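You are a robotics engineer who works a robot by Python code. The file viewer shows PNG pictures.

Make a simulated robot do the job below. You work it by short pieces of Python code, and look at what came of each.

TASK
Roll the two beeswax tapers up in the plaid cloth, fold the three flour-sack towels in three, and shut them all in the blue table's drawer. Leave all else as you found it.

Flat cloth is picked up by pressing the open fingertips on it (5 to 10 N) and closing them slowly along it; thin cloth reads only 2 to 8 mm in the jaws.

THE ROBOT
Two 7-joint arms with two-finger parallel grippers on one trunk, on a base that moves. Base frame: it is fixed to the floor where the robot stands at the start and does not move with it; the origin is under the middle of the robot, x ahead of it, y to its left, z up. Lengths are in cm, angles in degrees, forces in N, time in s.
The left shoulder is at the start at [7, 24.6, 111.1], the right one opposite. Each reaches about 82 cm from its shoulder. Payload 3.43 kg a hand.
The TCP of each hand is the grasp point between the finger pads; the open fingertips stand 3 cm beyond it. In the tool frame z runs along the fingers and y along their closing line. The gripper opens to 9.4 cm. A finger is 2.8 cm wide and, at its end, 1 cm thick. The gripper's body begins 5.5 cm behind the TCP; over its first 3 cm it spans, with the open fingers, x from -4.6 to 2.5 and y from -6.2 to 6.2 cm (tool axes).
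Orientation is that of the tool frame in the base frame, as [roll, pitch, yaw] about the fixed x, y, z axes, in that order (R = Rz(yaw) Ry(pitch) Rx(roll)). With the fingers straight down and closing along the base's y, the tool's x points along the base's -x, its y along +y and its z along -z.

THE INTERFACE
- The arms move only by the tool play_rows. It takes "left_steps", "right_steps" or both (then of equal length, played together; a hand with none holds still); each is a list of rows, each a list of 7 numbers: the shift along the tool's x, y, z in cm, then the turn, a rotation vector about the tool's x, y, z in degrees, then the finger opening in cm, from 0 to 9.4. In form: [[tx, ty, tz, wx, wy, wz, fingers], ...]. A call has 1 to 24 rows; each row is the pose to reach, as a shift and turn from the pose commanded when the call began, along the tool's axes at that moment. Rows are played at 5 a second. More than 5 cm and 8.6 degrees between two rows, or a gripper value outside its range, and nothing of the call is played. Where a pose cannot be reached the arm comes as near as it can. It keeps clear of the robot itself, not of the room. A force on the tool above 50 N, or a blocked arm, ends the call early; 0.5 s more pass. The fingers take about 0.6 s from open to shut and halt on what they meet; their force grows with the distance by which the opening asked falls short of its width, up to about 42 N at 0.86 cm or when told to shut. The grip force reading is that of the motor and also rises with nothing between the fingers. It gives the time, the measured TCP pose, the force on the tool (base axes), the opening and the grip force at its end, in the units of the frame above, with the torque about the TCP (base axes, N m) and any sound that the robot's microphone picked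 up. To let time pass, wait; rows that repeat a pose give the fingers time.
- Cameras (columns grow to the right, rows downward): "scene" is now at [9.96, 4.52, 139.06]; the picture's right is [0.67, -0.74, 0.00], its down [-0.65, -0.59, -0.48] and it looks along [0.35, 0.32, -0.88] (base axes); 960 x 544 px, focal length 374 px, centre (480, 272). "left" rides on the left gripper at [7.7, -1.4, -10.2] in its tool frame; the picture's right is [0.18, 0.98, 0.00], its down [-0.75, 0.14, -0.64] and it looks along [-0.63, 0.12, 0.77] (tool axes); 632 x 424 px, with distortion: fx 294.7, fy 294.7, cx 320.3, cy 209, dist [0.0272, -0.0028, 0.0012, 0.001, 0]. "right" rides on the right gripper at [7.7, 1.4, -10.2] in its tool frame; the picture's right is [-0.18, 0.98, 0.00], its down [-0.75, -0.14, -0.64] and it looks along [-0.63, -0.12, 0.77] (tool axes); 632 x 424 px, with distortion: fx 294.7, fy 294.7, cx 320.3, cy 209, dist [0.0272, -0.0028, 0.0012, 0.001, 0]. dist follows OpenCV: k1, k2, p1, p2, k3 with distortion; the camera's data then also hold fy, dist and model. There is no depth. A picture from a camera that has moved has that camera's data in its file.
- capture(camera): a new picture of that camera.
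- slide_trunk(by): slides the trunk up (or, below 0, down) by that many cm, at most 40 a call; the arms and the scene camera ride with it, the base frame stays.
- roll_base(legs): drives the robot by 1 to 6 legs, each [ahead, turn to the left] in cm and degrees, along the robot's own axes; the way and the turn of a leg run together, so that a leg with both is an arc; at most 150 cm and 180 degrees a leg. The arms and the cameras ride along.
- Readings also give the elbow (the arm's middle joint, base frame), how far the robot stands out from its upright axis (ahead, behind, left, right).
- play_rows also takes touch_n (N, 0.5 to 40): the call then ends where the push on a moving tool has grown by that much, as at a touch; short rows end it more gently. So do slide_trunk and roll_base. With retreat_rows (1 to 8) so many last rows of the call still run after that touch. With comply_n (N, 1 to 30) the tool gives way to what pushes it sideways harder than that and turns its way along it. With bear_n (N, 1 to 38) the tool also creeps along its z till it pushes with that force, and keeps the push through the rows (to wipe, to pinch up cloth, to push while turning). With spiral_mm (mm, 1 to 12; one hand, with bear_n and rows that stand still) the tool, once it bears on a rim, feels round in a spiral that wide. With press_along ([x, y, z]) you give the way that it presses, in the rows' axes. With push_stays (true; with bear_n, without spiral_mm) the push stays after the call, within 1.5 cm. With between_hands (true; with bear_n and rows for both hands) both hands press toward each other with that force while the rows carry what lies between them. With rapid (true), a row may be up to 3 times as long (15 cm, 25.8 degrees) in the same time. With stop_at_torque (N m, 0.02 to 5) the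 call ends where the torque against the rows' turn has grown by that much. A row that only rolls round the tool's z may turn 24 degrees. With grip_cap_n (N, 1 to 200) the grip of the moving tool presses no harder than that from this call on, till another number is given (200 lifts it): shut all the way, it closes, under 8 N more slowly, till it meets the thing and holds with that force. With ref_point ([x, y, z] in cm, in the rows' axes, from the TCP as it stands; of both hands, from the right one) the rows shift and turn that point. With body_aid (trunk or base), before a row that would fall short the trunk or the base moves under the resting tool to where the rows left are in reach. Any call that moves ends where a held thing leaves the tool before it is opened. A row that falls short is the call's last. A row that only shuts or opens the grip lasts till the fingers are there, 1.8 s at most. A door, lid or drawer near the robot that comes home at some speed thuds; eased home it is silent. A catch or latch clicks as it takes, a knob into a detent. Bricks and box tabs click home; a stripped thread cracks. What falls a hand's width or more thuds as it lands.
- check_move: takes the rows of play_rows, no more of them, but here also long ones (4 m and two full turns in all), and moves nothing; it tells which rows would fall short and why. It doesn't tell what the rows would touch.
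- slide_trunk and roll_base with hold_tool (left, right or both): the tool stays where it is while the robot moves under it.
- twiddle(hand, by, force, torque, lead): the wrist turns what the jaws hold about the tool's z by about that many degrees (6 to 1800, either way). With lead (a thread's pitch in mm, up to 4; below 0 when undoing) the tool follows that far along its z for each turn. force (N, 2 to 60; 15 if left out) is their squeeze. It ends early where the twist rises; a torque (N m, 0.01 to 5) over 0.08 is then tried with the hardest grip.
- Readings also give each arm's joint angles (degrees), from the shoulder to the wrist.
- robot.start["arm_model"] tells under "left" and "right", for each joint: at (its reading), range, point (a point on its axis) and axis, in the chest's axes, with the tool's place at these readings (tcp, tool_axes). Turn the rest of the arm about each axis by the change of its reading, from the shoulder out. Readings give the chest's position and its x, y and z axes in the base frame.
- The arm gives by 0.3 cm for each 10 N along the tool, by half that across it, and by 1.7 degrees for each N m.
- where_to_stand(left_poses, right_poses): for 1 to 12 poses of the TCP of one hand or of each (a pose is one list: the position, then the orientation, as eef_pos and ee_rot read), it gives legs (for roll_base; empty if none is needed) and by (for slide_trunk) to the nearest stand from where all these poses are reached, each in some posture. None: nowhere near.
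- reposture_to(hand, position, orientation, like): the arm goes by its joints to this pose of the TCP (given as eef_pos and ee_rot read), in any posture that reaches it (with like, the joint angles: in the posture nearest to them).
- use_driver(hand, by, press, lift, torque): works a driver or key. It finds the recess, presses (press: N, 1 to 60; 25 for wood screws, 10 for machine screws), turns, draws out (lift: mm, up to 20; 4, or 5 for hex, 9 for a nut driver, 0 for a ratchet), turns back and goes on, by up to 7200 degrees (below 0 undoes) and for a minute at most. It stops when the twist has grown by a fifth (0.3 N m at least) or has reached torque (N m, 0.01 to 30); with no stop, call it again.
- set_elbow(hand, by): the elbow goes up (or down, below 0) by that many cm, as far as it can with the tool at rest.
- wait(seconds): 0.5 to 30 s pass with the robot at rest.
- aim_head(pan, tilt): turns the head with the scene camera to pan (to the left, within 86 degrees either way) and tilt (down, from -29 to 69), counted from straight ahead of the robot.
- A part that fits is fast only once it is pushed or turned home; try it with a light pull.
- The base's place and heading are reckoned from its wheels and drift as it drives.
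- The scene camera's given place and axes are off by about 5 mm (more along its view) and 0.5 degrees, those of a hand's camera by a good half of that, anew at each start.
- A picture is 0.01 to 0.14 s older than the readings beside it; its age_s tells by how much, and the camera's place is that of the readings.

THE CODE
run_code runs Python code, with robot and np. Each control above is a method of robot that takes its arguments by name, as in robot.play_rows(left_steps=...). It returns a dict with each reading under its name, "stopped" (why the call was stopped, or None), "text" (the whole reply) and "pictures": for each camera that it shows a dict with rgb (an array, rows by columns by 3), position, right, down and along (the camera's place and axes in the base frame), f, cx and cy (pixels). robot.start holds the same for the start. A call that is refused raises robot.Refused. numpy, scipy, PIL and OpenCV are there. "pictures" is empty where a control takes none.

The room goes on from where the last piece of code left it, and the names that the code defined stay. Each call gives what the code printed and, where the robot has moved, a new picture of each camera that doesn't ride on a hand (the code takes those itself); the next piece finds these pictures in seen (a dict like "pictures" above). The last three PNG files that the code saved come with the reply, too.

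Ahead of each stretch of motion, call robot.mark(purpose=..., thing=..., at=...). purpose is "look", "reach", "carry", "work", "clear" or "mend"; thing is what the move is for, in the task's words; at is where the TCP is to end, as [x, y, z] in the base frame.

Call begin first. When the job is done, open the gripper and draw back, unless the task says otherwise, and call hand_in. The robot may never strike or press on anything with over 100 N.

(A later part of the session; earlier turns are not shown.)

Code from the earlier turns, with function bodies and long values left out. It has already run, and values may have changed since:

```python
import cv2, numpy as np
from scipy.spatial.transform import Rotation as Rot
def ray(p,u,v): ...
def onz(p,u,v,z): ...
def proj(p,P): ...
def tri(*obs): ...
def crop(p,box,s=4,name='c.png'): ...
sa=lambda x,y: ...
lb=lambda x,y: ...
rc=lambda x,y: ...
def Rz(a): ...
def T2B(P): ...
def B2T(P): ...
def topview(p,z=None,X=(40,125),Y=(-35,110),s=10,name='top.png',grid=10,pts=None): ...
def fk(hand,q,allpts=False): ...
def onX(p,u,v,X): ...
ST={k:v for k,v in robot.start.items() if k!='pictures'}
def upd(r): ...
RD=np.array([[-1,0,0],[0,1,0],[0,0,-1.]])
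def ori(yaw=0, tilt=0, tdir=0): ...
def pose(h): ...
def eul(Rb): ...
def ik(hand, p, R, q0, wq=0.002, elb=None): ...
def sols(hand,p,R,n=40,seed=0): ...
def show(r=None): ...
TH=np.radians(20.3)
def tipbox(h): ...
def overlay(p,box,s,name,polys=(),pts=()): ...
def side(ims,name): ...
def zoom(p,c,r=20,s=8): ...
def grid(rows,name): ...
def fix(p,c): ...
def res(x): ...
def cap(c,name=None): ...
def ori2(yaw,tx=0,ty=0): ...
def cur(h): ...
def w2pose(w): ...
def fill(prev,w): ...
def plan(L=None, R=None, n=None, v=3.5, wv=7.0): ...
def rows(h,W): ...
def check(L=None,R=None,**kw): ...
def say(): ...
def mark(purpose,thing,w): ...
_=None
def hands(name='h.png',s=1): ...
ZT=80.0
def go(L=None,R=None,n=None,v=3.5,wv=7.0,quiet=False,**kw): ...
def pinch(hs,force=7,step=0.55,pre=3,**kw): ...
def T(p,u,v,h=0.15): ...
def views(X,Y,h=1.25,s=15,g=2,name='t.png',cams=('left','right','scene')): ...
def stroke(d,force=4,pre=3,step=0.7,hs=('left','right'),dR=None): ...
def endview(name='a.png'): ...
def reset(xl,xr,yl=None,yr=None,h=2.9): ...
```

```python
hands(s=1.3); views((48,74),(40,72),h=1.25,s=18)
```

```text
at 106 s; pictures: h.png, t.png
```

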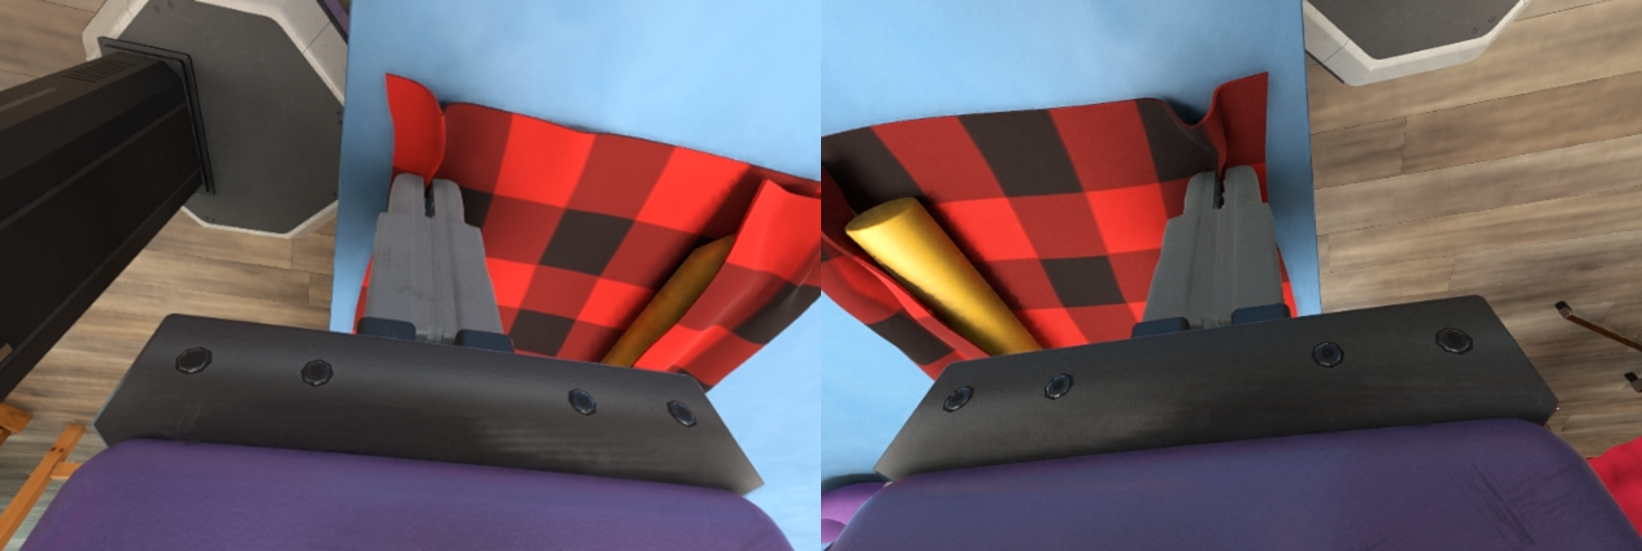

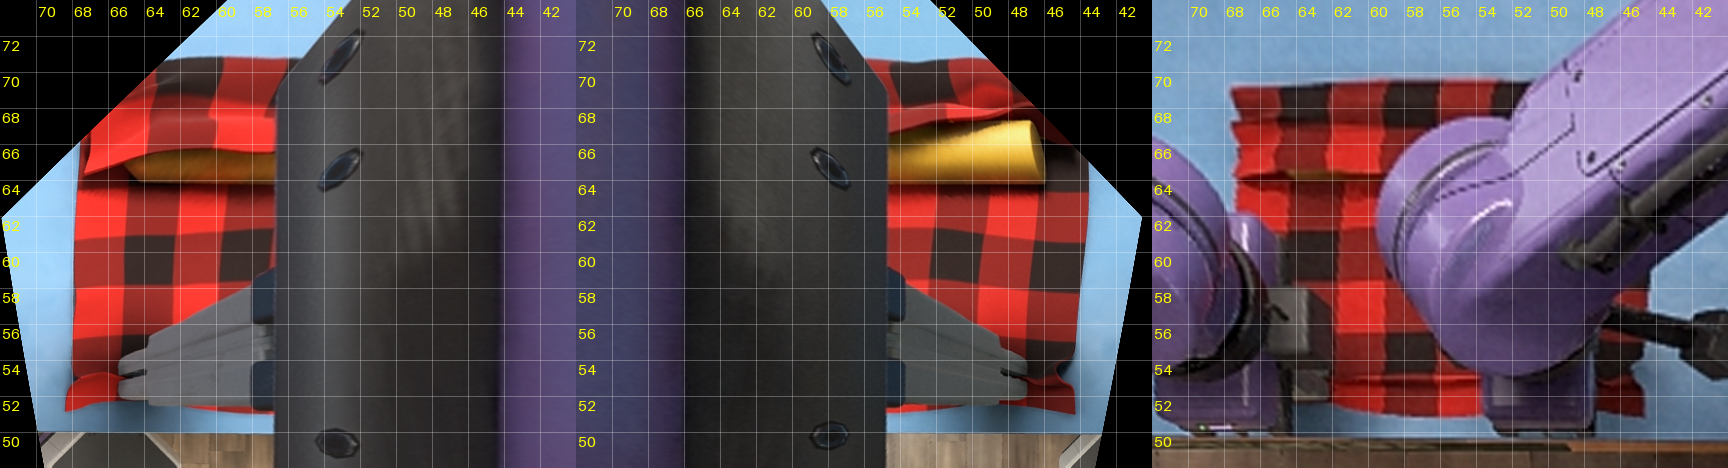

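```python
arc=[(54.9,5.7,8),(59,9.9,8),(64.2,11.4,3),(69.1,10.1,-3),(72.5,6.8,-8),(73.6,2.8,-10),(73.4,1.0,-10)]
Lw=[(x,63.9-0.1*(i+1),h+.15,-90,t,0) for i,(x,h,t) in enumerate(arc)]
Rw=[(x,49.0-0.1*(i+1),h+.15,90,t,0) for i,(x,h,t) in enumerate(arc)]
check(Lw,Rw)
mark('work','plaid cloth',(73.4,56,1))
go(Lw,Rw,n=[4,2,2,2,2,2,2])
hands(s=1.3); views((54,80),(40,72),h=1.25,s=18)
```

```text
check: left hand would fall short: row 2 (row 2: joint 4 at its end (1 is at the shoulder); short by 0.6 cm and 1.0 degrees; another posture of the arm reaches the last pose; with body_aid the robot looks for a place from which the rows are in reach)
  >>  {'left hand out of reach, approached as far as the arm can': 'row 4 (row 4: joint 4 at its end (1 is at the shoulder); short by 0.8 cm and 0.0 degrees)'}
 t 107.0 rows 16
  L [ 54.67  63.88   4.77 -90.19   7.4   -0.13] op 0.19 gf 42.1 F [ 0.4 -0.8 -0.1] q [71, 80, 74, 144, -104, -84, 6]
  R [54.96 48.92  5.76 90.41  8.2  -0.04] op 0.22 gf 15.7 F [-0.1  0.6 -0.2] q [107, -10, 58, 108, -74, -65, 43]
at 107 s; pictures: scene, h.png, t.png
```

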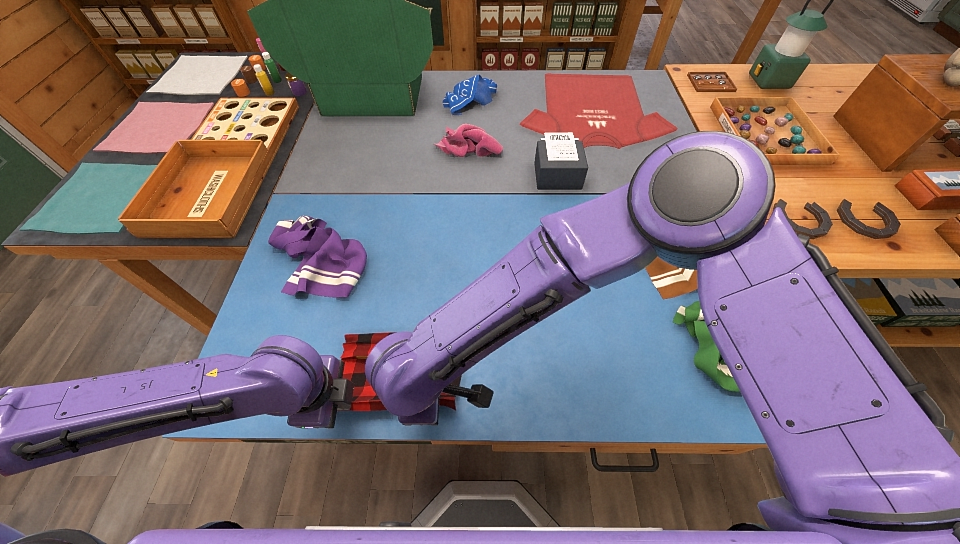

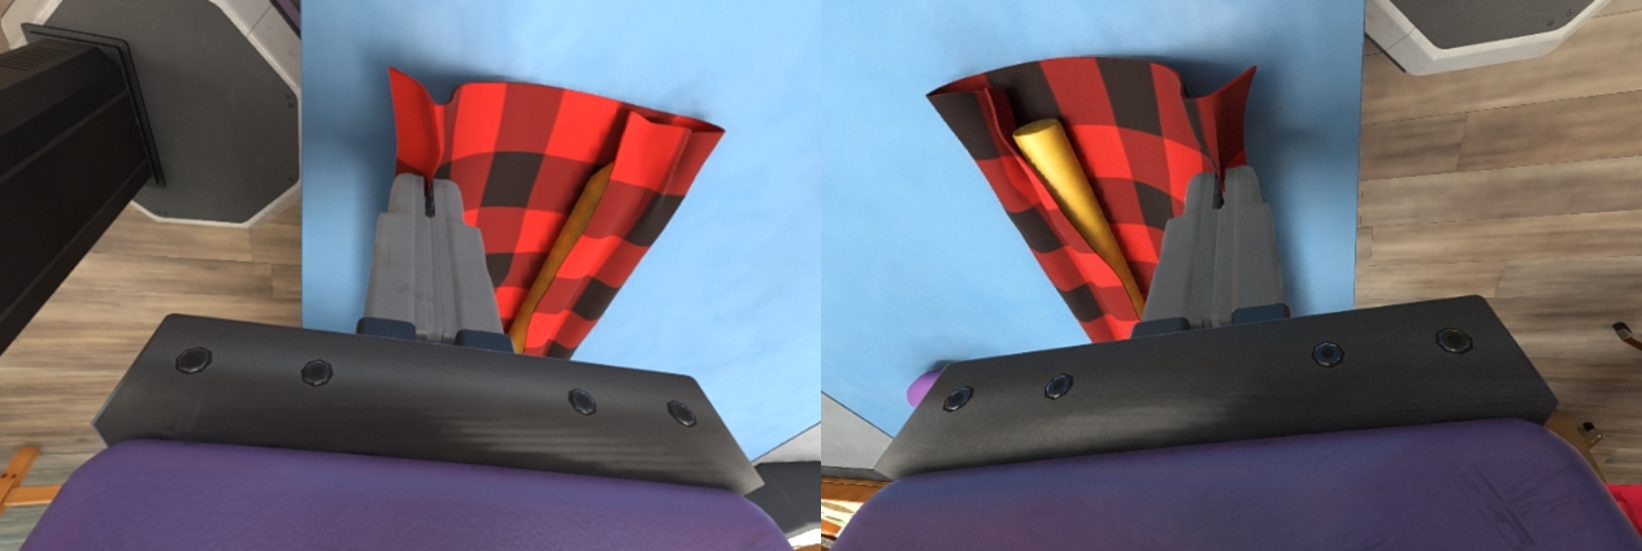

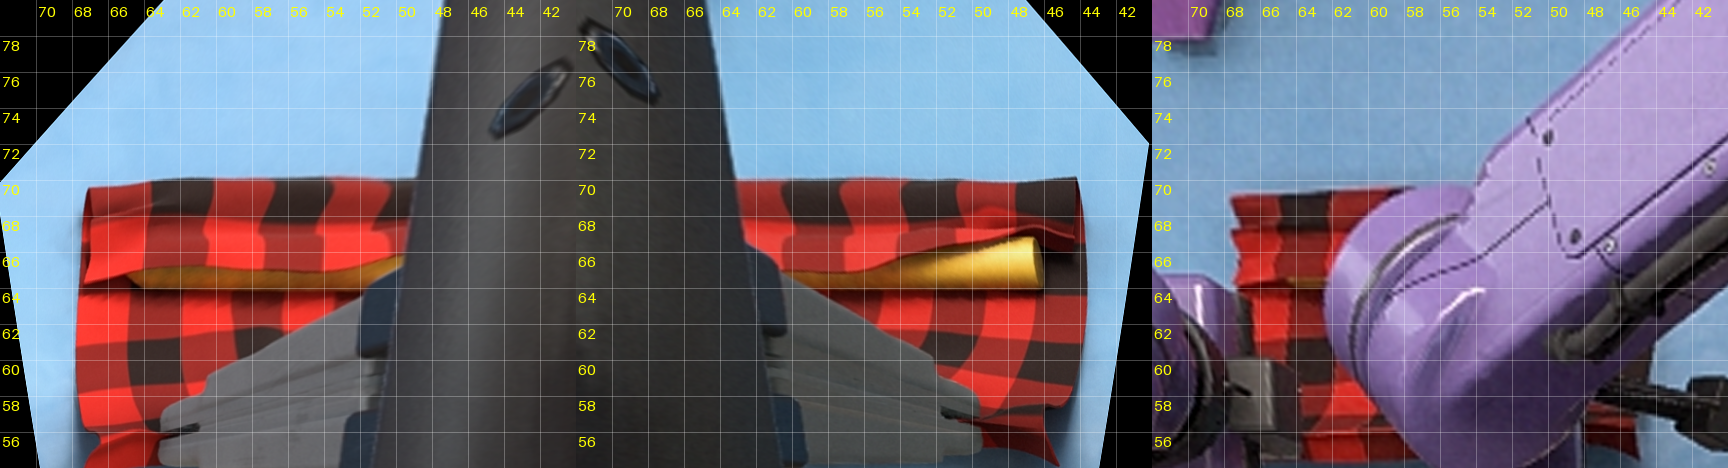

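```python
def ok(L=None,R=None,**kw):
    pl=plan(L,R,**kw); a={}
    for h,W in pl.items():
        idx=np.unique(np.round(np.linspace(0,len(W)-1,min(24,len(W)))).astype(int)); a[h+'_steps']=rows(h,W[idx])
    t=robot.check_move(**a)['text']
    if 'every row is in reach' in t and 'short' not in t: return True
    print('CHECK:',t); return False
def sgo(L=None,R=None,n=None,v=3.5,wv=7.0,**kw):
    if not ok(L,R,n=n,v=v,wv=wv): raise RuntimeError('not in reach')
    return go(L,R,n=n,v=v,wv=wv,**kw)
arc=[(59,9.7,0),(64.2,11.4,-3),(69.1,10.1,-6),(72.5,6.8,-9),(73.6,2.8,-10),(73.4,1.0,-10)]
Lw=[(x,63.8-0.1*(i+1),h,-90,t,0) for i,(x,h,t) in enumerate(arc)]
Rw=[(x,48.9-0.1*(i+1),h,90,t,0) for i,(x,h,t) in enumerate(arc)]
sgo(Lw,Rw,n=[3,2,2,2,2,2])
hands(s=1.3); views((54,80),(40,72),h=1.25,s=18)
```

```text
t 110.1 rows 13
  L [ 73.45  63.19   0.95 -89.98  -9.8    0.2 ] op 0.19 gf 42.1 F [ 0.5 -0.7 -0.4] q [74, 45, 83, 86, -66, -93, -20]
  R [ 73.41  48.23   0.9   90.07 -10.    -0.31] op 0.22 gf 15.7 F [-0.6 -0.2  0.4] q [82, -12, 62, 47, -44, -84, -11]
at 110 s; pictures: scene, h.png, t.png
```

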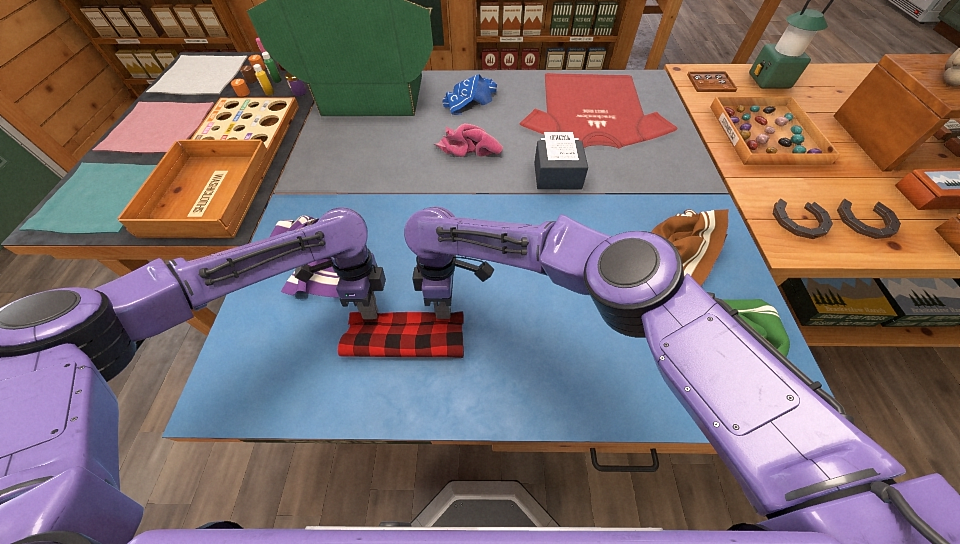

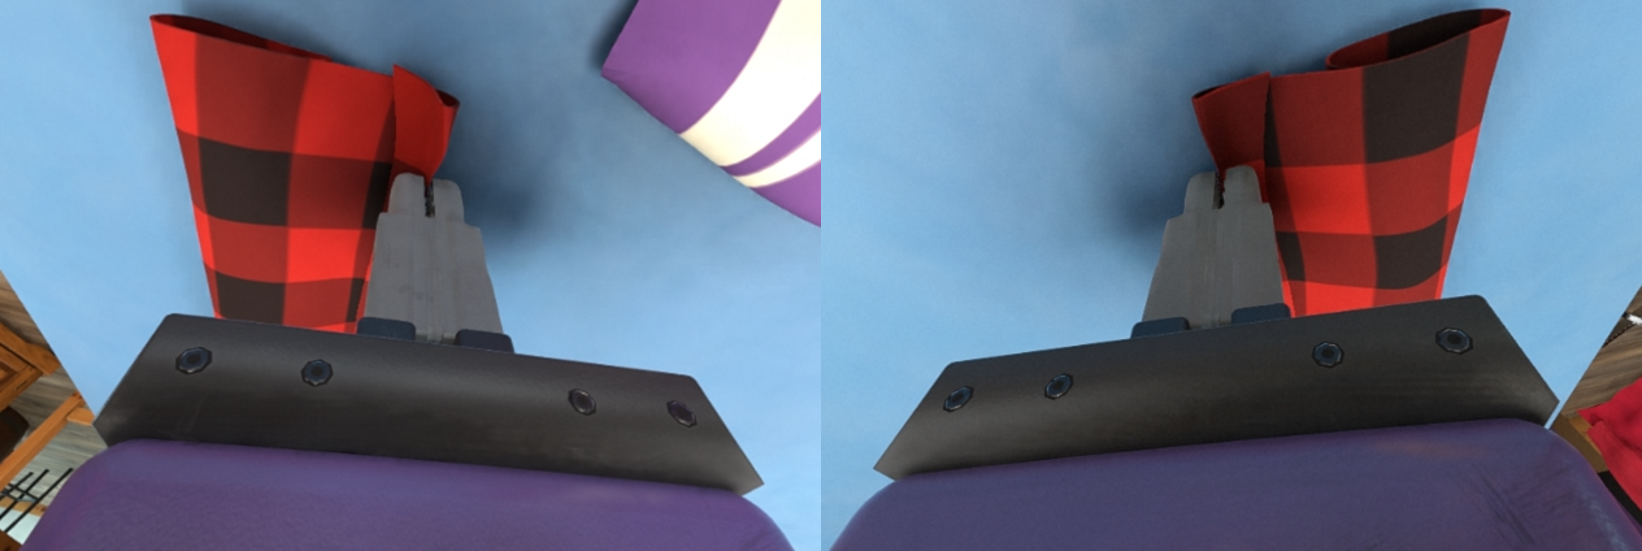

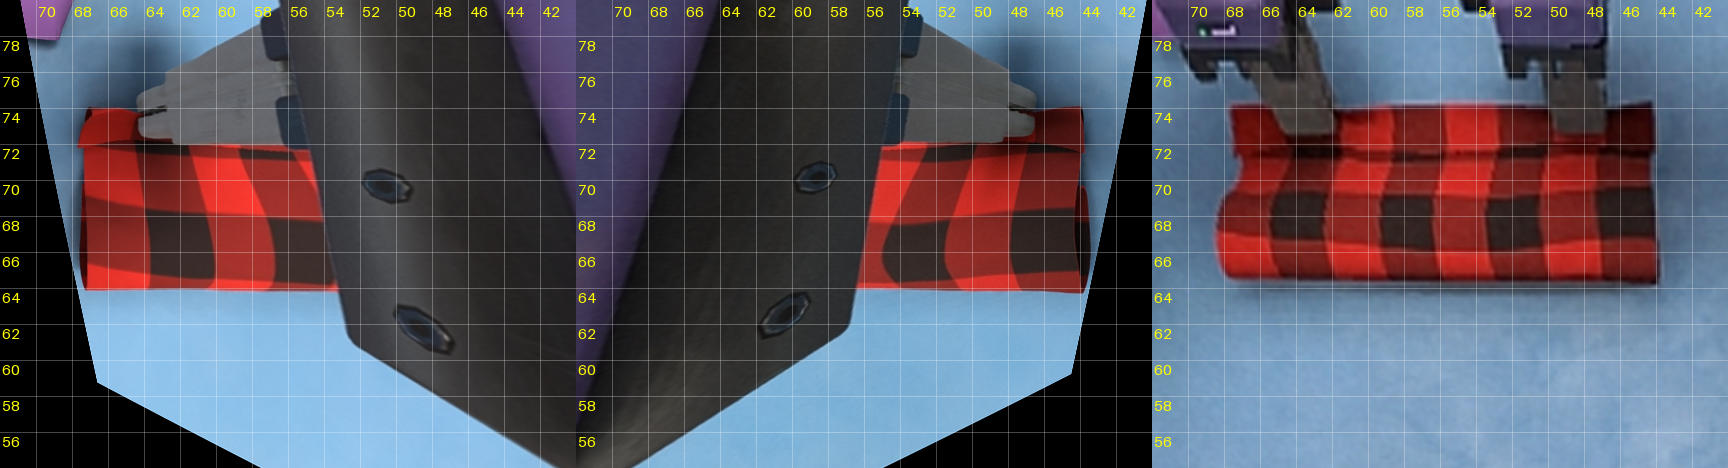

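```python
sgo([(73.9,_,0.6),(_,_,0.6,_,_,_,2.4),()],[(73.8,_,0.6),(_,_,0.6,_,_,_,2.4),()],n=[2,1,1],quiet=True)
mark('clear','plaid cloth',(66,25,14))
sgo([(74.6,_,3.5,_,-8),(72,76,12,_,0,0,6)],[(74.4,_,3.5,_,-8),(64,22,12,_,0,0,5)],n=[3,8])
S=cap('scene'); topview(S,z=ZT,X=(40,120),Y=(-32,102),s=11)
for uv in [(164,438),(857,444.5),(729,193.5),(272,194)]: print(T(S,*uv,0))
crop(S,(470,420,780,490),5,'a.png')
```

```text
t 114.9 rows 14
  L [ 71.94  76.03  12.07 -90.1   -0.2   -0.1 ] op 5.98 gf 0.2 F [-0.4 -0.3 -0.8] q [82, 72, 87, 104, -65, -97, -28]
  R [63.89 21.99 11.92 90.    0.    0.3 ] op 5.02 gf 0.1 F [-0.4  0.3  0.4] q [114, 51, 52, 125, -67, -77, 1]
[50.   95.37  0.  ]
[ 49.13 -23.74   0.  ]
[110.32 -25.1    0.  ]
[110.46  96.04   0.  ]
at 115 s; pictures: scene, top.png, a.png
```

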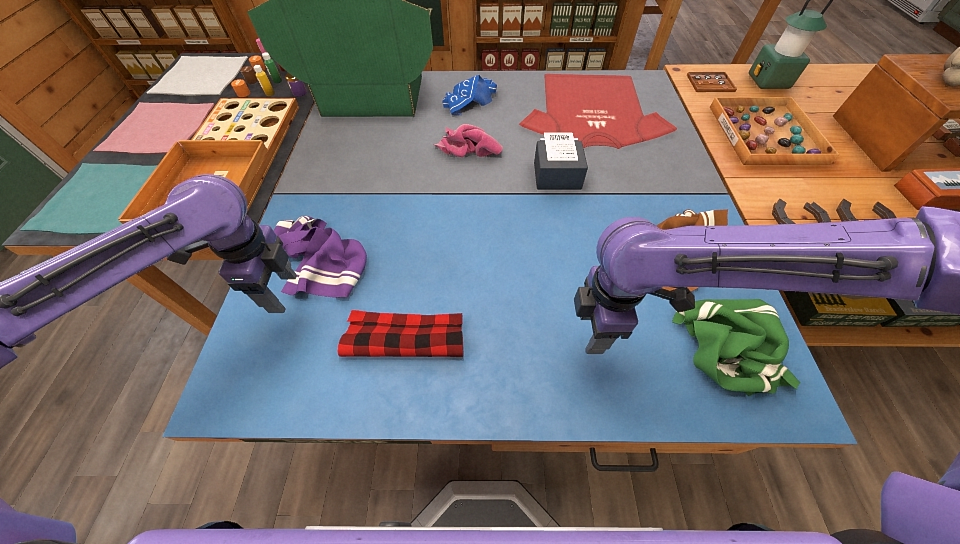

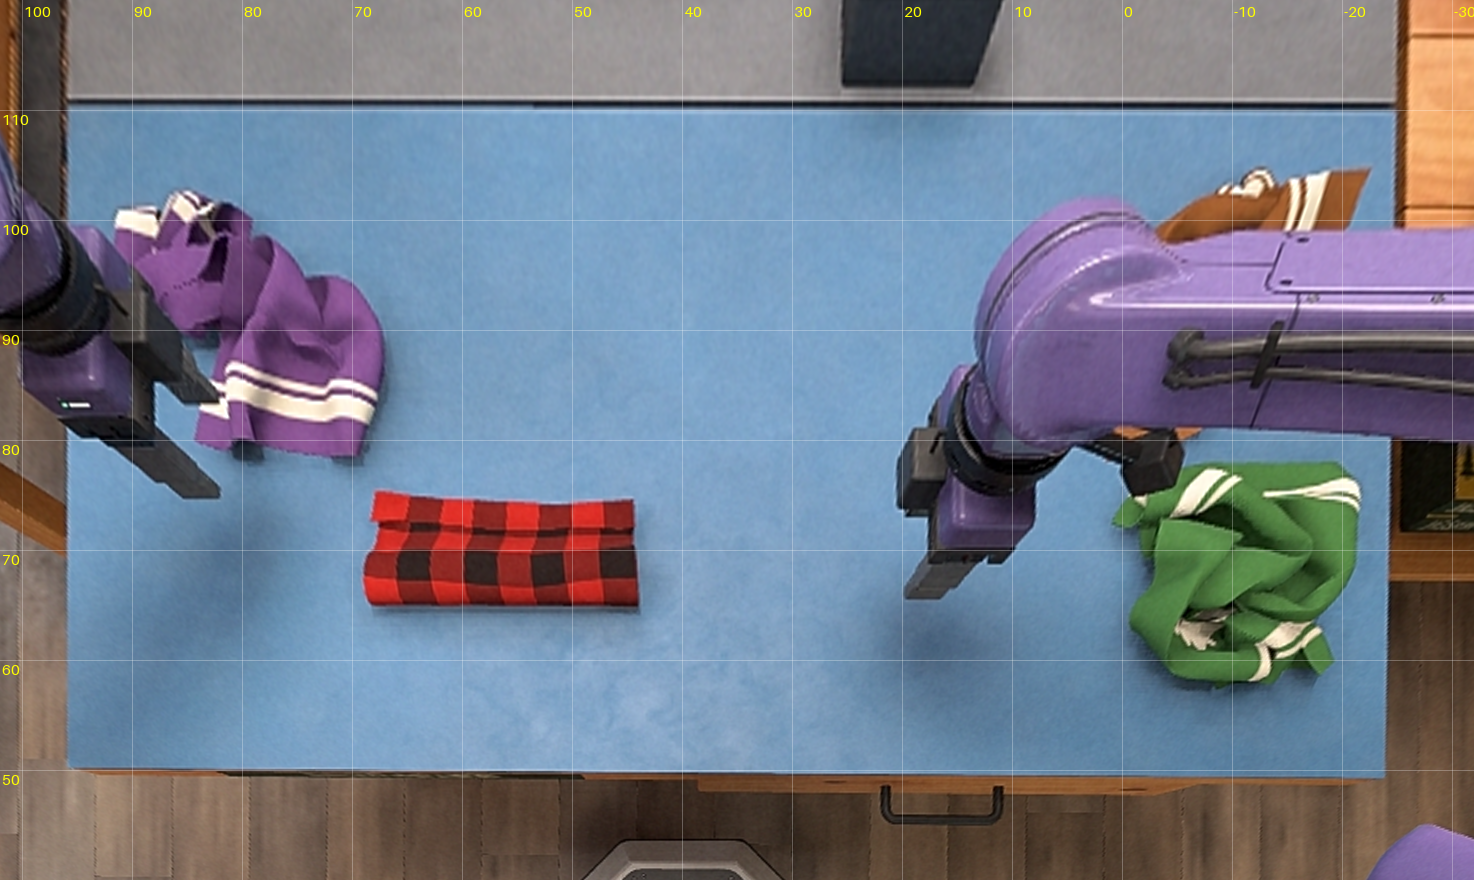

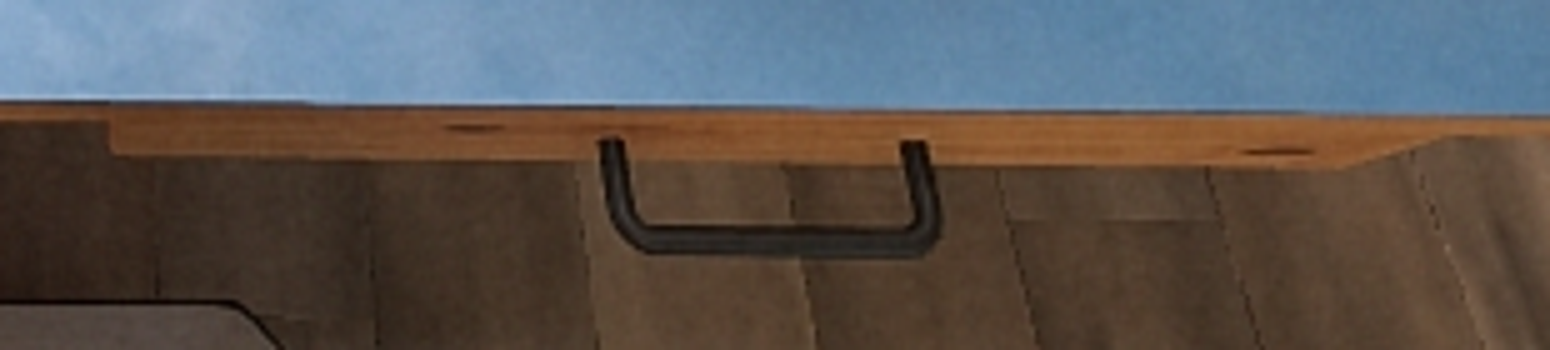

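```python
for h in (-14,-13,-12): print(h,T(S,628,468.4,h),T(S,592.4,448,h),T(S,652.5,448.5,h))
print(onX(S,492,450.7,49.9),onX(S,738,453.8,49.5))
def chestT():
    A=np.array(ST['chest axes']).T; return B2T(ST['chest position']), Rz(-TH)@A
def ikw(h,w,q0=None,**kw):
    p,R=w2pose(np.array(w,float)); c,A=chestT()
    return ik(h,A.T@(p-c),A.T@R,ST[h+'_joint angles'] if q0 is None else q0,**kw)
for tilt in (45,60,80):
  for x in (47,20):
    p,R=w2pose(np.array([x,12,-13,90,tilt,0.])); c,A=chestT()
    ss=[s for s in sols('right',A.T@(p-c),A.T@R,24)]
    print(tilt,x); 
    for z,q,el in ss[::2]: print('   ',q.round(0),(el+c).round(0))
```

```text
-14 [ 47.22  11.19 -14.  ] [ 50.93  17.63 -14.  ] [ 50.85   5.38 -14.  ]
-13 [ 47.09  11.54 -13.  ] [ 50.76  17.9  -13.  ] [ 50.68   5.8  -13.  ]
-12 [ 46.96  11.89 -12.  ] [ 50.58  18.17 -12.  ] [ 50.51   6.22 -12.  ]
[49.9  38.24 68.97] [ 49.5  -10.1   68.47]
45 47
    [  63.   23.    6.  115. -162. -113.  113.] [ 54.   4. 107.]
    [121. 142. -16. 115. 125. -32.  12.] [ 13.  -2. 107.]
    [ 43.  59.  41. 115. 162. -88.  72.] [ 41.  -8. 108.]
    [  59.  -21.  -17.  115.  -23.  116. -105.] [ 53.  25. 105.]
    [  54.   50.   27.  115.  -67.   97. -156.] [ 45.  -6. 107.]
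    [ -26.   65.  120.  115.  -74.   62. -170.] [ 26. -10. 107.]
    [  30.   64.   56.  115.  -71.   82. -163.] [ 37. -10. 108.]
45 20
    [  11.   32.   23.   94. -162. -148.  127.] [33.  1. 96.]
    [101. 145. -27.  94.  74. -60.  74.] [  8.  -0. 114.]
    [101. 145. -27.  94.  74. -60.  74.] [  8.  -0. 114.]
    [   5.   41.   36.   94. -105.  134. -170.] [30. -2. 98.]
    [ -50.   54.  109.   94. -118.   88. -156.] [ 17.  -6. 108.]
    [ 101.  145.  -27.   94. -138.   60. -138.] [  8.  -0. 114.]
60 47
    [  35.   50.   41.  104.  162. -110.   90.] [ 41.  -6. 104.]
    [124. 145. -20. 104.  84. -41.  54.] [ 13.  -0. 105.]
    [124. 145. -20. 104.  84. -41.  54.] [ 13.  -0. 105.]
    [  47.  -21.  -21.  104.  -26.  136. -116.] [ 49.  25. 101.]
    [  31.   53.   47.  104.  -90.  106. -161.] [ 39.  -7. 104.]
    [  -2.   61.   87.  104.  -96.   86. -160.] [ 30.  -8. 104.]
    [ -47.   47.  145.  104. -108.   54. -154.] [ 17.  -5. 105.]
    [ 124.  145.  -20.  104. -117.   41. -147.] [ 13.  -0. 105.]
60 20
    [ -13.   40.   56.   77.  162. -139.  114.] [24. -1. 98.]
    [116. 145. -43.  77.  82. -88.  91.] [ 10.   0. 108.]
    [ -17.   42.   63.   77. -126.  134. -170.] [23. -2. 99.]
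    [ -32.   45.   86.   77. -130.  118. -161.] [ 19.  -3. 102.]
    [ 116.  145.  -43.   77. -150.   88. -141.] [ 10.   0. 108.]
80 47
    [  20.   42.   51.   83.  162. -131.  107.] [37. -2. 99.]
    [139. 145. -36.  83.  77. -74.  83.] [ 17.   0. 101.]
    [  32.  -20.  -28.   83.  -34.  162. -136.] [43. 24. 96.]
    [  32.  -21.  -29.   83.  -31.  160. -134.] [43. 24. 96.]
    [   7.   47.   71.   83. -117.  116. -162.] [33. -4. 99.]
    [  -0.   48.   81.   83. -119.  111. -160.] [ 31.  -4. 100.]
    [ -28.   44.  121.   83. -131.   88. -148.] [ 22.  -3. 101.]
    [ -42.   34.  145.   83. -145.   73. -137.] [ 16.   0. 101.]
80 20
    [ -28.   26.   77.   44.  162. -157.  139.] [18.  5. 97.]
    [ -25.  -19.  -70.   44.    9.  162. -137.] [18. 22. 96.]
    [ -38.   26.  104.   44. -161.  138. -160.] [15.  5. 99.]
    [ -46.  -17. -124.   44.   84.  126. -114.] [ 12.  21. 100.]
at 115 s; pictures: none, as the robot has not moved
```

```python
def bp(w):
    p,R=w2pose(np.array(list(w),float)); return [float(a) for a in T2B(p)]+eul(Rz(TH)@R)
def wts(L=None,R=None):
    a={}
    if L: a['left_poses']=[bp(w) for w in L]
    if R: a['right_poses']=[bp(w) for w in R]
    r=robot.where_to_stand(**a); print(r['text']); return r
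wts(R=[(48,11.7,-14,90,40,0),(17,11.7,-14,90,10,0),(67,55.8,.5,90,0,0),(28,12,-16,90,0,0)])
wts(L=[(42,29,-15,0,0,0),(43,29,4,0,0,0)],R=[(42,-5,-15,0,0,0),(43,-5,4,0,0,0)])
wts(L=[(42,29,-15,0,0,0),(43,29,4,0,0,0),(80,57,0,0,0,0),(52,57,0,0,0,0)],R=[(42,-5,-15,0,0,0),(43,-5,4,0,0,0),(80,21,0,0,0,0),(52,21,0,0,0,0)])
Rw=[(50,14,8,90,10,0,4),(42,11.7,-4,90,30,0,3.5),(44,11.7,-9.5,90,40,0,3.2),(48,11.7,-14,90,40,0,3.2),(40,11.7,-14,90,25,0),(22,11.7,-14,90,0,0)]
print(ok(None,Rw))
```

```text
legs: [[0.0, 45.0], [10.61, 0.0], [0.0, -45.0]]
by: 0.0
legs: []
by: 0.0
legs: []
by: 0.0
CHECK: right hand would fall short: row 3, 4, 5, 6, 7, 8, 9, 10, 11, 12, 13, 14, 15, 16, 17, 18, 19, 20, 21, 22 (row 3: joint 4 at its end (1 is at the shoulder); short by 1.8 cm and 1.0 degrees; another posture of the arm reaches the last pose; with body_aid the robot looks for a place from which the rows are in reach)
False
at 115 s; pictures: scene
```

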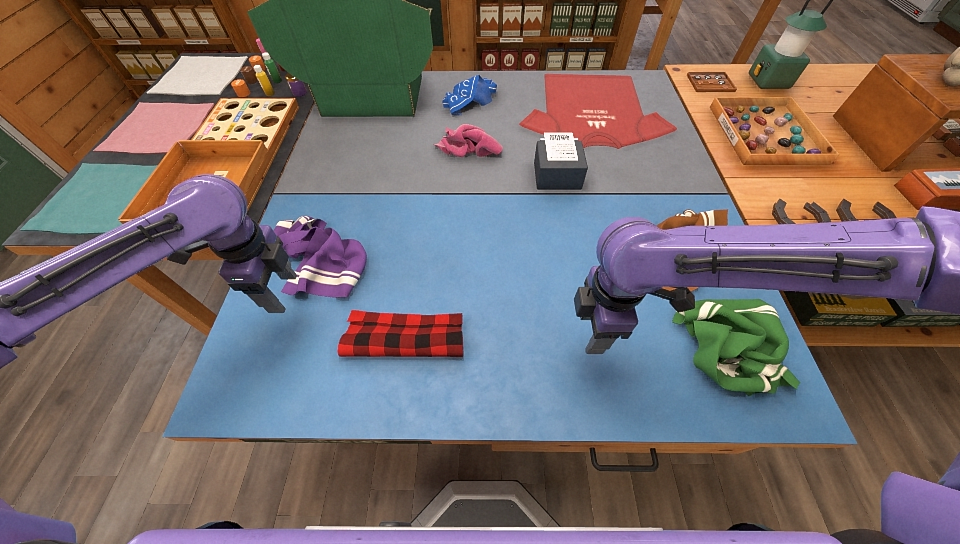

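```python
d=10
wts(L=[(28+d,22,-16,-90,0,0),(42+d,24,3,-90,0,0),(67+d,55.8,0.5,-90,0,0)])
wts(R=[(28+d,12,-16,90,0,20),(42+d,12,3,90,0,20),(67+d,55.8,0.5,90,0,20)])
wts(R=[(48+d,11.7,-14,90,40,0),(17+d,11.7,-14,90,5,0),(42+d,11.7,0,90,10,0)])
print(ikw('right',(67+d,55.8,0.5,90,0,20)),ikw('left',(28+d,22,-16,-90,0,0)))
```

```text
legs: [[0.0, -90.0], [7.5, 0.0], [0.0, 90.0]]
by: 0.0
legs: [[0.0, 45.0], [10.61, 0.0], [0.0, -45.0]]
by: 0.0
legs: []
by: 0.0
(array([ 76.33, -10.85,  69.59,  45.04, -57.5 , -60.45, -22.81]), np.float64(0.004140223212115924), array([ 33.86, -16.45,  -7.59])) (array([  32.88,  -19.14,   65.72,   65.67, -115.32,  -86.05,   40.28]), np.float64(0.00227772985295336), array([ 20.35,  12.57, -22.86]))
at 115 s; pictures: scene
```

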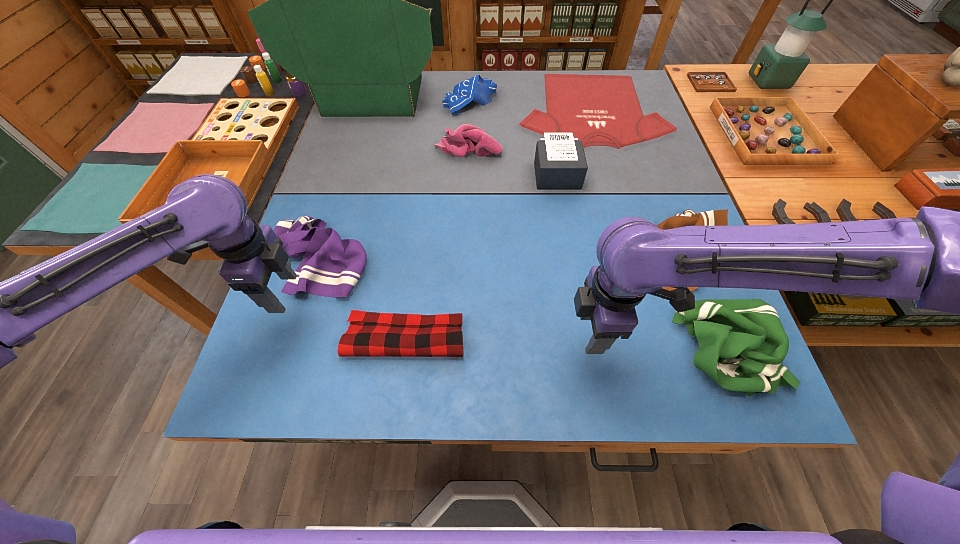

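```python
mark('reach',"blue table's drawer",(45,11.7,-10))
r=upd(robot.roll_base(legs=[[-9,0]])); print(r['stopped'],B2T(r['chest position']),r['robot x, y, heading']); say()
Rw=[(47,15,6,90,4,0,4),(41.5,12,-3,90,20,0,3.5),(44.2,11.7,-9.3,90,40,0,3.2)]
print(ok(None,Rw+[(48,11.7,-14,90,40,0,3.2),(38,11.7,-14,90,20,0),(17,11.7,-14,90,0,0)]))
```

```text
None [ 14.68  40.02 121.15] [-0.13, 42.74, 20.6]
  L [ 62.56  76.11  12.16 -89.9   -0.2   -0.1 ] op 5.98 gf 0.1 F [ 0.2 -0.4  0.1] q [82, 72, 87, 104, -65, -98, -28]
  R [54.68 22.06 12.02 90.1  -0.    0.1 ] op 5.02 gf 0.1 F [-0.5  0.7  1.1] q [114, 50, 52, 125, -66, -78, 1]
CHECK: right hand would fall short: row 9, 10, 11, 12, 13, 14, 15, 16, 17, 18, 19, 22, 23, 24 (row 9: joint 5 at its end (1 is at the shoulder); short by 0.6 cm and 2.0 degrees; another posture of the arm reaches the last pose; with body_aid the robot looks for a place from which the rows are in reach)
False
at 116 s; pictures: scene
```

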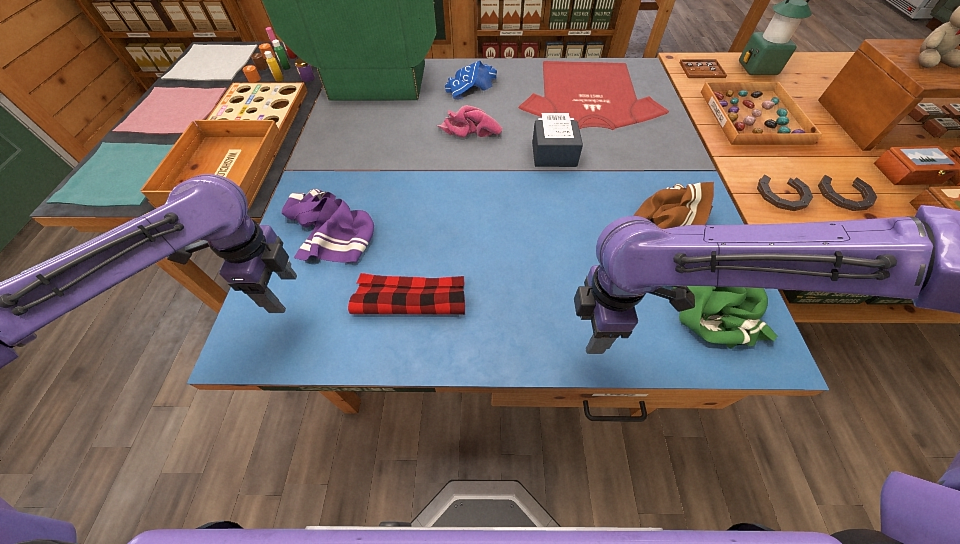

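```python
def R2w(R,yaw0):
    z=R[:,2]; t=np.degrees(np.arccos(np.clip(-z[2],-1,1))); d=np.arctan2(z[1],z[0])
    M=ori(0,t,np.degrees(d))@RD.T; Q=M.T@R@RD.T; yaw=np.degrees(np.arctan2(Q[1,0],Q[0,0]))
    return [(yaw-yaw0+180)%360-180+yaw0,t*np.cos(d),t*np.sin(d)]
def hor(tilt,sd,yaw=90): return R2w(Rot.from_euler('y',-tilt,degrees=True).as_matrix()@Rot.from_euler('x',sd,degrees=True).as_matrix()@ori(yaw),yaw)
S=cap('scene')
for uv in [(191,385),(828,390),(715,170),(284,171)]: print(T(S,*uv,0))
crop(S,(470,370,780,440),5,'a.png')
for sd in (-30,-15,15,30):
    Rw=[(47,15,6,*hor(4,sd*.4),4),(41.5,12,-3,*hor(20,sd*.8),3.5),(44.2,11.7,-9.3,*hor(40,sd),3.2)]
    print(sd,ok(None,Rw+[(48,11.7,-14,*hor(40,sd),3.2),(38,11.7,-14,*hor(20,sd)),(17,11.7,-14,*hor(0,sd))]))
```

```text
[49.88 94.94  0.  ]
[ 49.31 -23.72   0.  ]
[110.78 -24.72   0.  ]
[110.48  95.99   0.  ]
-30 True
-15 True
15 True
30 True
at 116 s; pictures: scene, a.png
```

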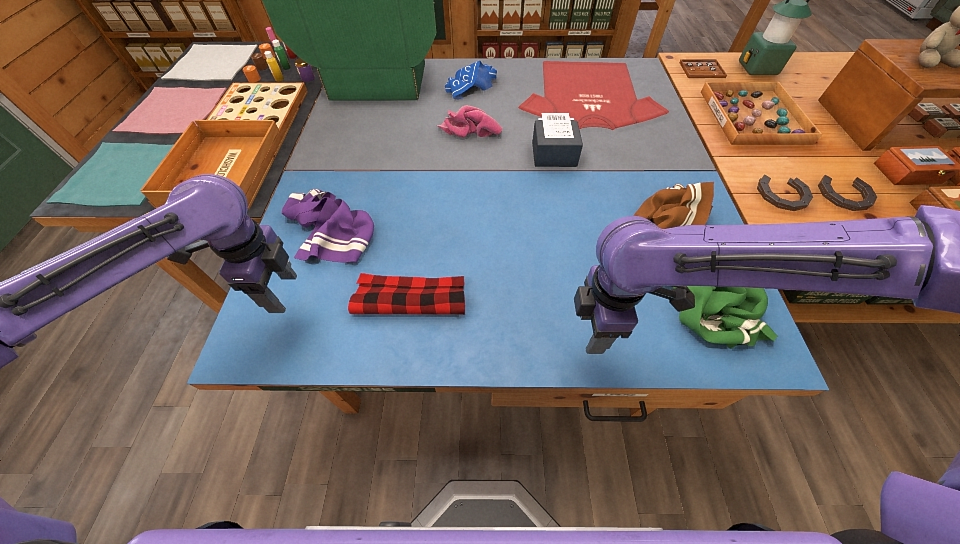

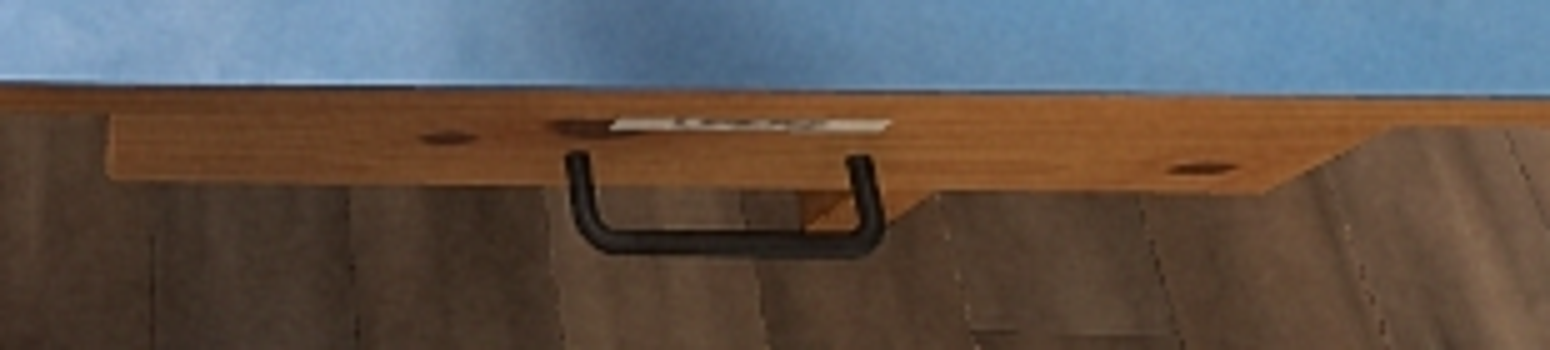

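```python
for h in (-14,-13,-12,-11): print(h,T(S,615.6,418.5,h),T(S,585.3,401.3,h),T(S,641.9,402,h))
sd=20
Rw=[(47,15,6,*hor(4,sd*.4),4),(41.5,11.5,-3,*hor(20,sd*.8),3.5),(44.0,10.6,-9.3,*hor(40,sd),3.2)]
sgo(None,Rw)
R_=cap('right','r.png')
bar=[T2B([47.1,y,67]) for y in (6.5,17)]
overlay(R_,(0,0,632,424),2,'r.png',[np.array(bar)])
```

```text
-14 [ 47.54  11.75 -14.  ] [ 51.13  17.65 -14.  ] [ 51.02   5.31 -14.  ]
-13 [ 47.29  12.09 -13.  ] [ 50.84  17.92 -13.  ] [ 50.73   5.73 -13.  ]
-12 [ 47.05  12.44 -12.  ] [ 50.55  18.19 -12.  ] [ 50.45   6.14 -12.  ]
-11 [ 46.81  12.78 -11.  ] [ 50.27  18.46 -11.  ] [ 50.16   6.56 -11.  ]
 t 119.1 rows 11
  L [ 62.78  76.11  12.03 -89.9   -0.3   -0.1 ] op 5.98 gf 0.0 F [ 0.1 -1.  -0.3] q [83, 72, 87, 104, -65, -98, -28]
  R [44.03 10.6  -9.4  97.34 37.95 21.83] op 3.22 gf 0.1 F [0.1 1.5 1. ] q [122, 126, -2, 117, -149, -8, -64]
at 119 s; pictures: scene, r.png
```

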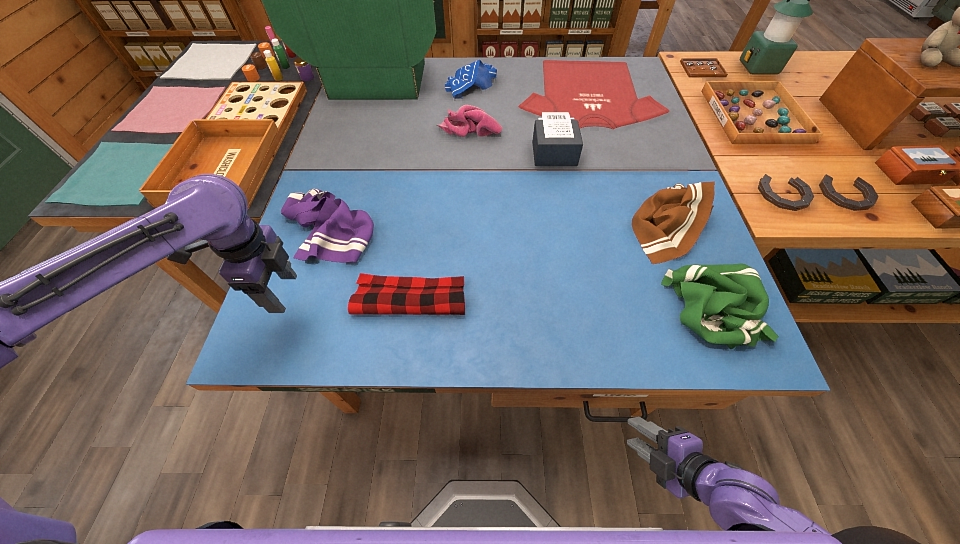

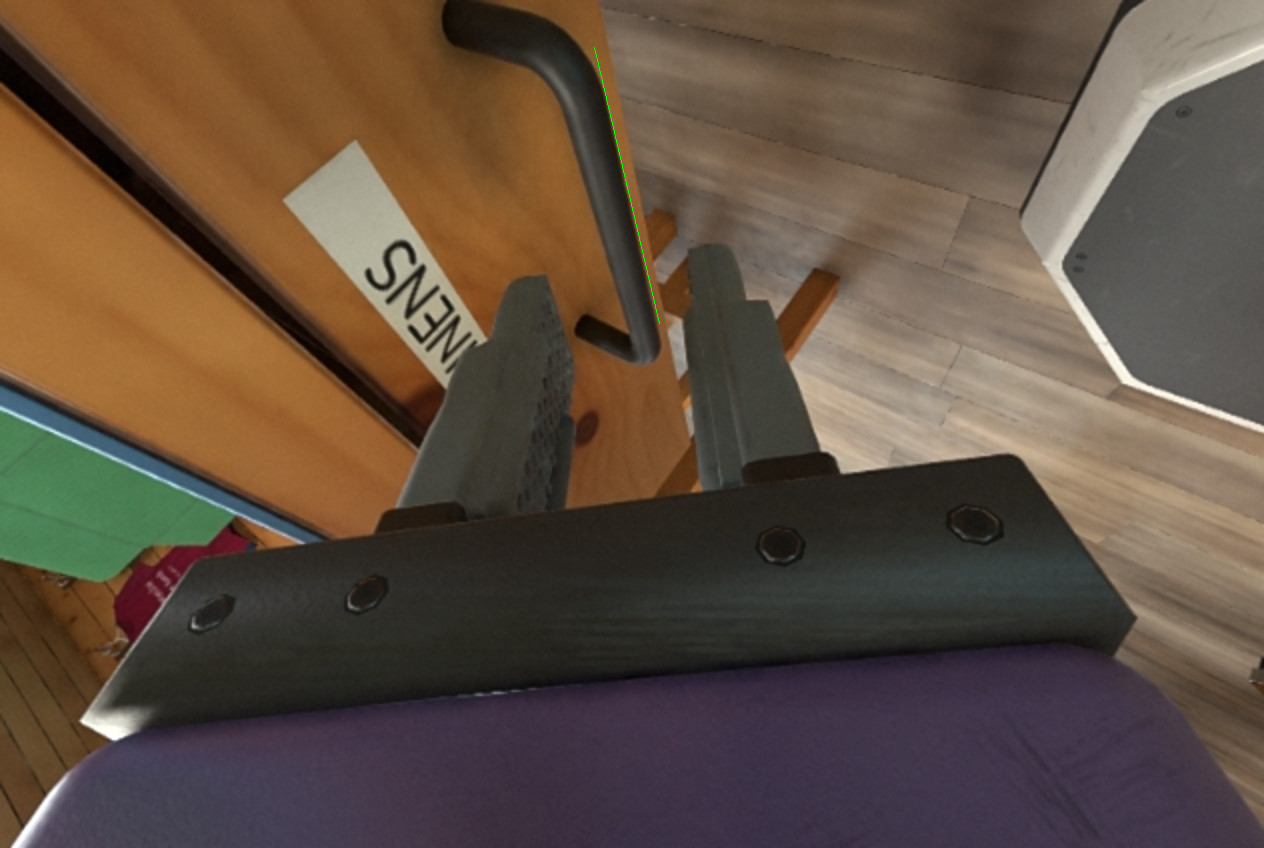

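```python
S=cap('scene')
def TT(*obs):
    X,e=tri(*obs); return (B2T(X)-[0,0,ZT]).round(2),np.round(e,2)
print(TT((S,585.3,401.3),(R_,291.3,163.3)),TT((S,641.9,402),(R_,227,10.8)))
o1,d1=ray(R_,296,69.8);o2,d2=ray(R_,318.8,157);nrm=np.cross(d1,d2)
o,d=ray(S,612,418.5);print(B2T(o+d*((o1-o)@nrm)/(d@nrm))-[0,0,ZT])
```

```text
(array([ 50.64,  18.24, -11.98]), array([0.02, 0.02])) (array([ 50.65,   6.1 , -12.05]), array([0.1, 0.1]))
[ 47.22  13.16 -12.22]
at 119 s; pictures: none, as the robot has not moved
```

```python
o45=hor(45,20)
Rw=[(48.1,12.5,-13.05,*o45,2.4)]
print(ok(None,Rw+[(30,12.5,-13.05,*o45),(17,12.5,-13.05,*o45)]))
print(ok(None,Rw+[(30,12.5,-13.3,*hor(28,20)),(17,12.5,-13.5,*hor(15,20))]))
sgo(None,Rw,n=[5],quiet=True)
go(None,[(_,_,_,_,_,_,0),()],n=[1,1],grip_cap_n=20)
cap('right','r.png');
```

```text
True
True
 t 122.3 rows 2
  L [ 62.76  76.07  12.09 -89.9   -0.3   -0.1 ] op 5.98 gf 0.2 F [ 0.2 -0.3  0.2] q [83, 72, 87, 104, -65, -98, -28]
  R [ 47.91  12.51 -13.34  98.48  42.55  21.91] op 1.08 gf 21.5 F [-6.1  1.4 -0.3] q [138, 133, -14, 106, -152, -5, -69]
at 122 s; pictures: scene, r.png
```

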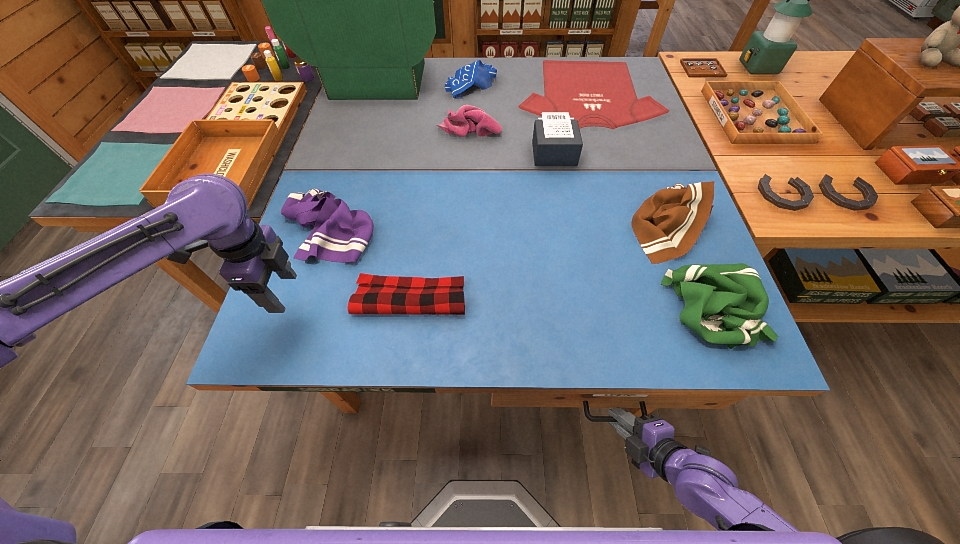

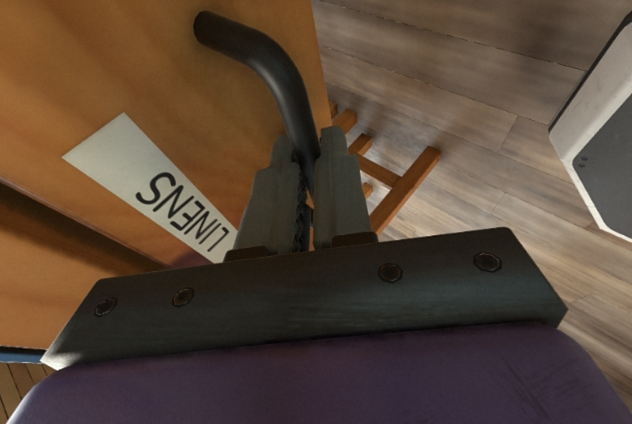

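```python
mark('work',"blue table's drawer",(17,12.6,-13.3))
c=cur('right')
r=sgo(None,[(c[0]-1,_,_),(c[0]-8,c[1]+.04,_),(c[0]-18,c[1]+.1,_)],n=[3,5,7],comply_n=10)
if not r['stopped']:
    c2=cur('right'); r=sgo(None,[(c[0]-31,c2[1]+.07,_)],n=[12],comply_n=10,touch_n=15)
cap('right','r.png');
```

```text
t 125.9 rows 15
  L [ 62.8   76.1   12.02 -89.9   -0.3   -0.1 ] op 5.98 gf 0.0 F [ 0.3 -0.3 -0.5] q [83, 72, 87, 104, -65, -98, -28]
  R [ 30.33  12.62 -13.28  98.56  43.25  21.91] op 1.08 gf 21.3 F [3.  2.1 0.3] q [109, 141, -7, 108, -163, 18, -85]
 t 131.7 rows 12
  L [ 62.79  76.09  12.04 -89.9   -0.3   -0.1 ] op 5.98 gf 0.0 F [-0.  -0.4 -0.4] q [83, 72, 87, 104, -65, -98, -28]
  R [ 16.94  12.72 -13.27  98.52  43.23  21.98] op 1.08 gf 21.8 F [2.9 1.  0.6] q [100, 142, -14, 98, -165, 41, -100]
at 132 s; pictures: scene, r.png
```

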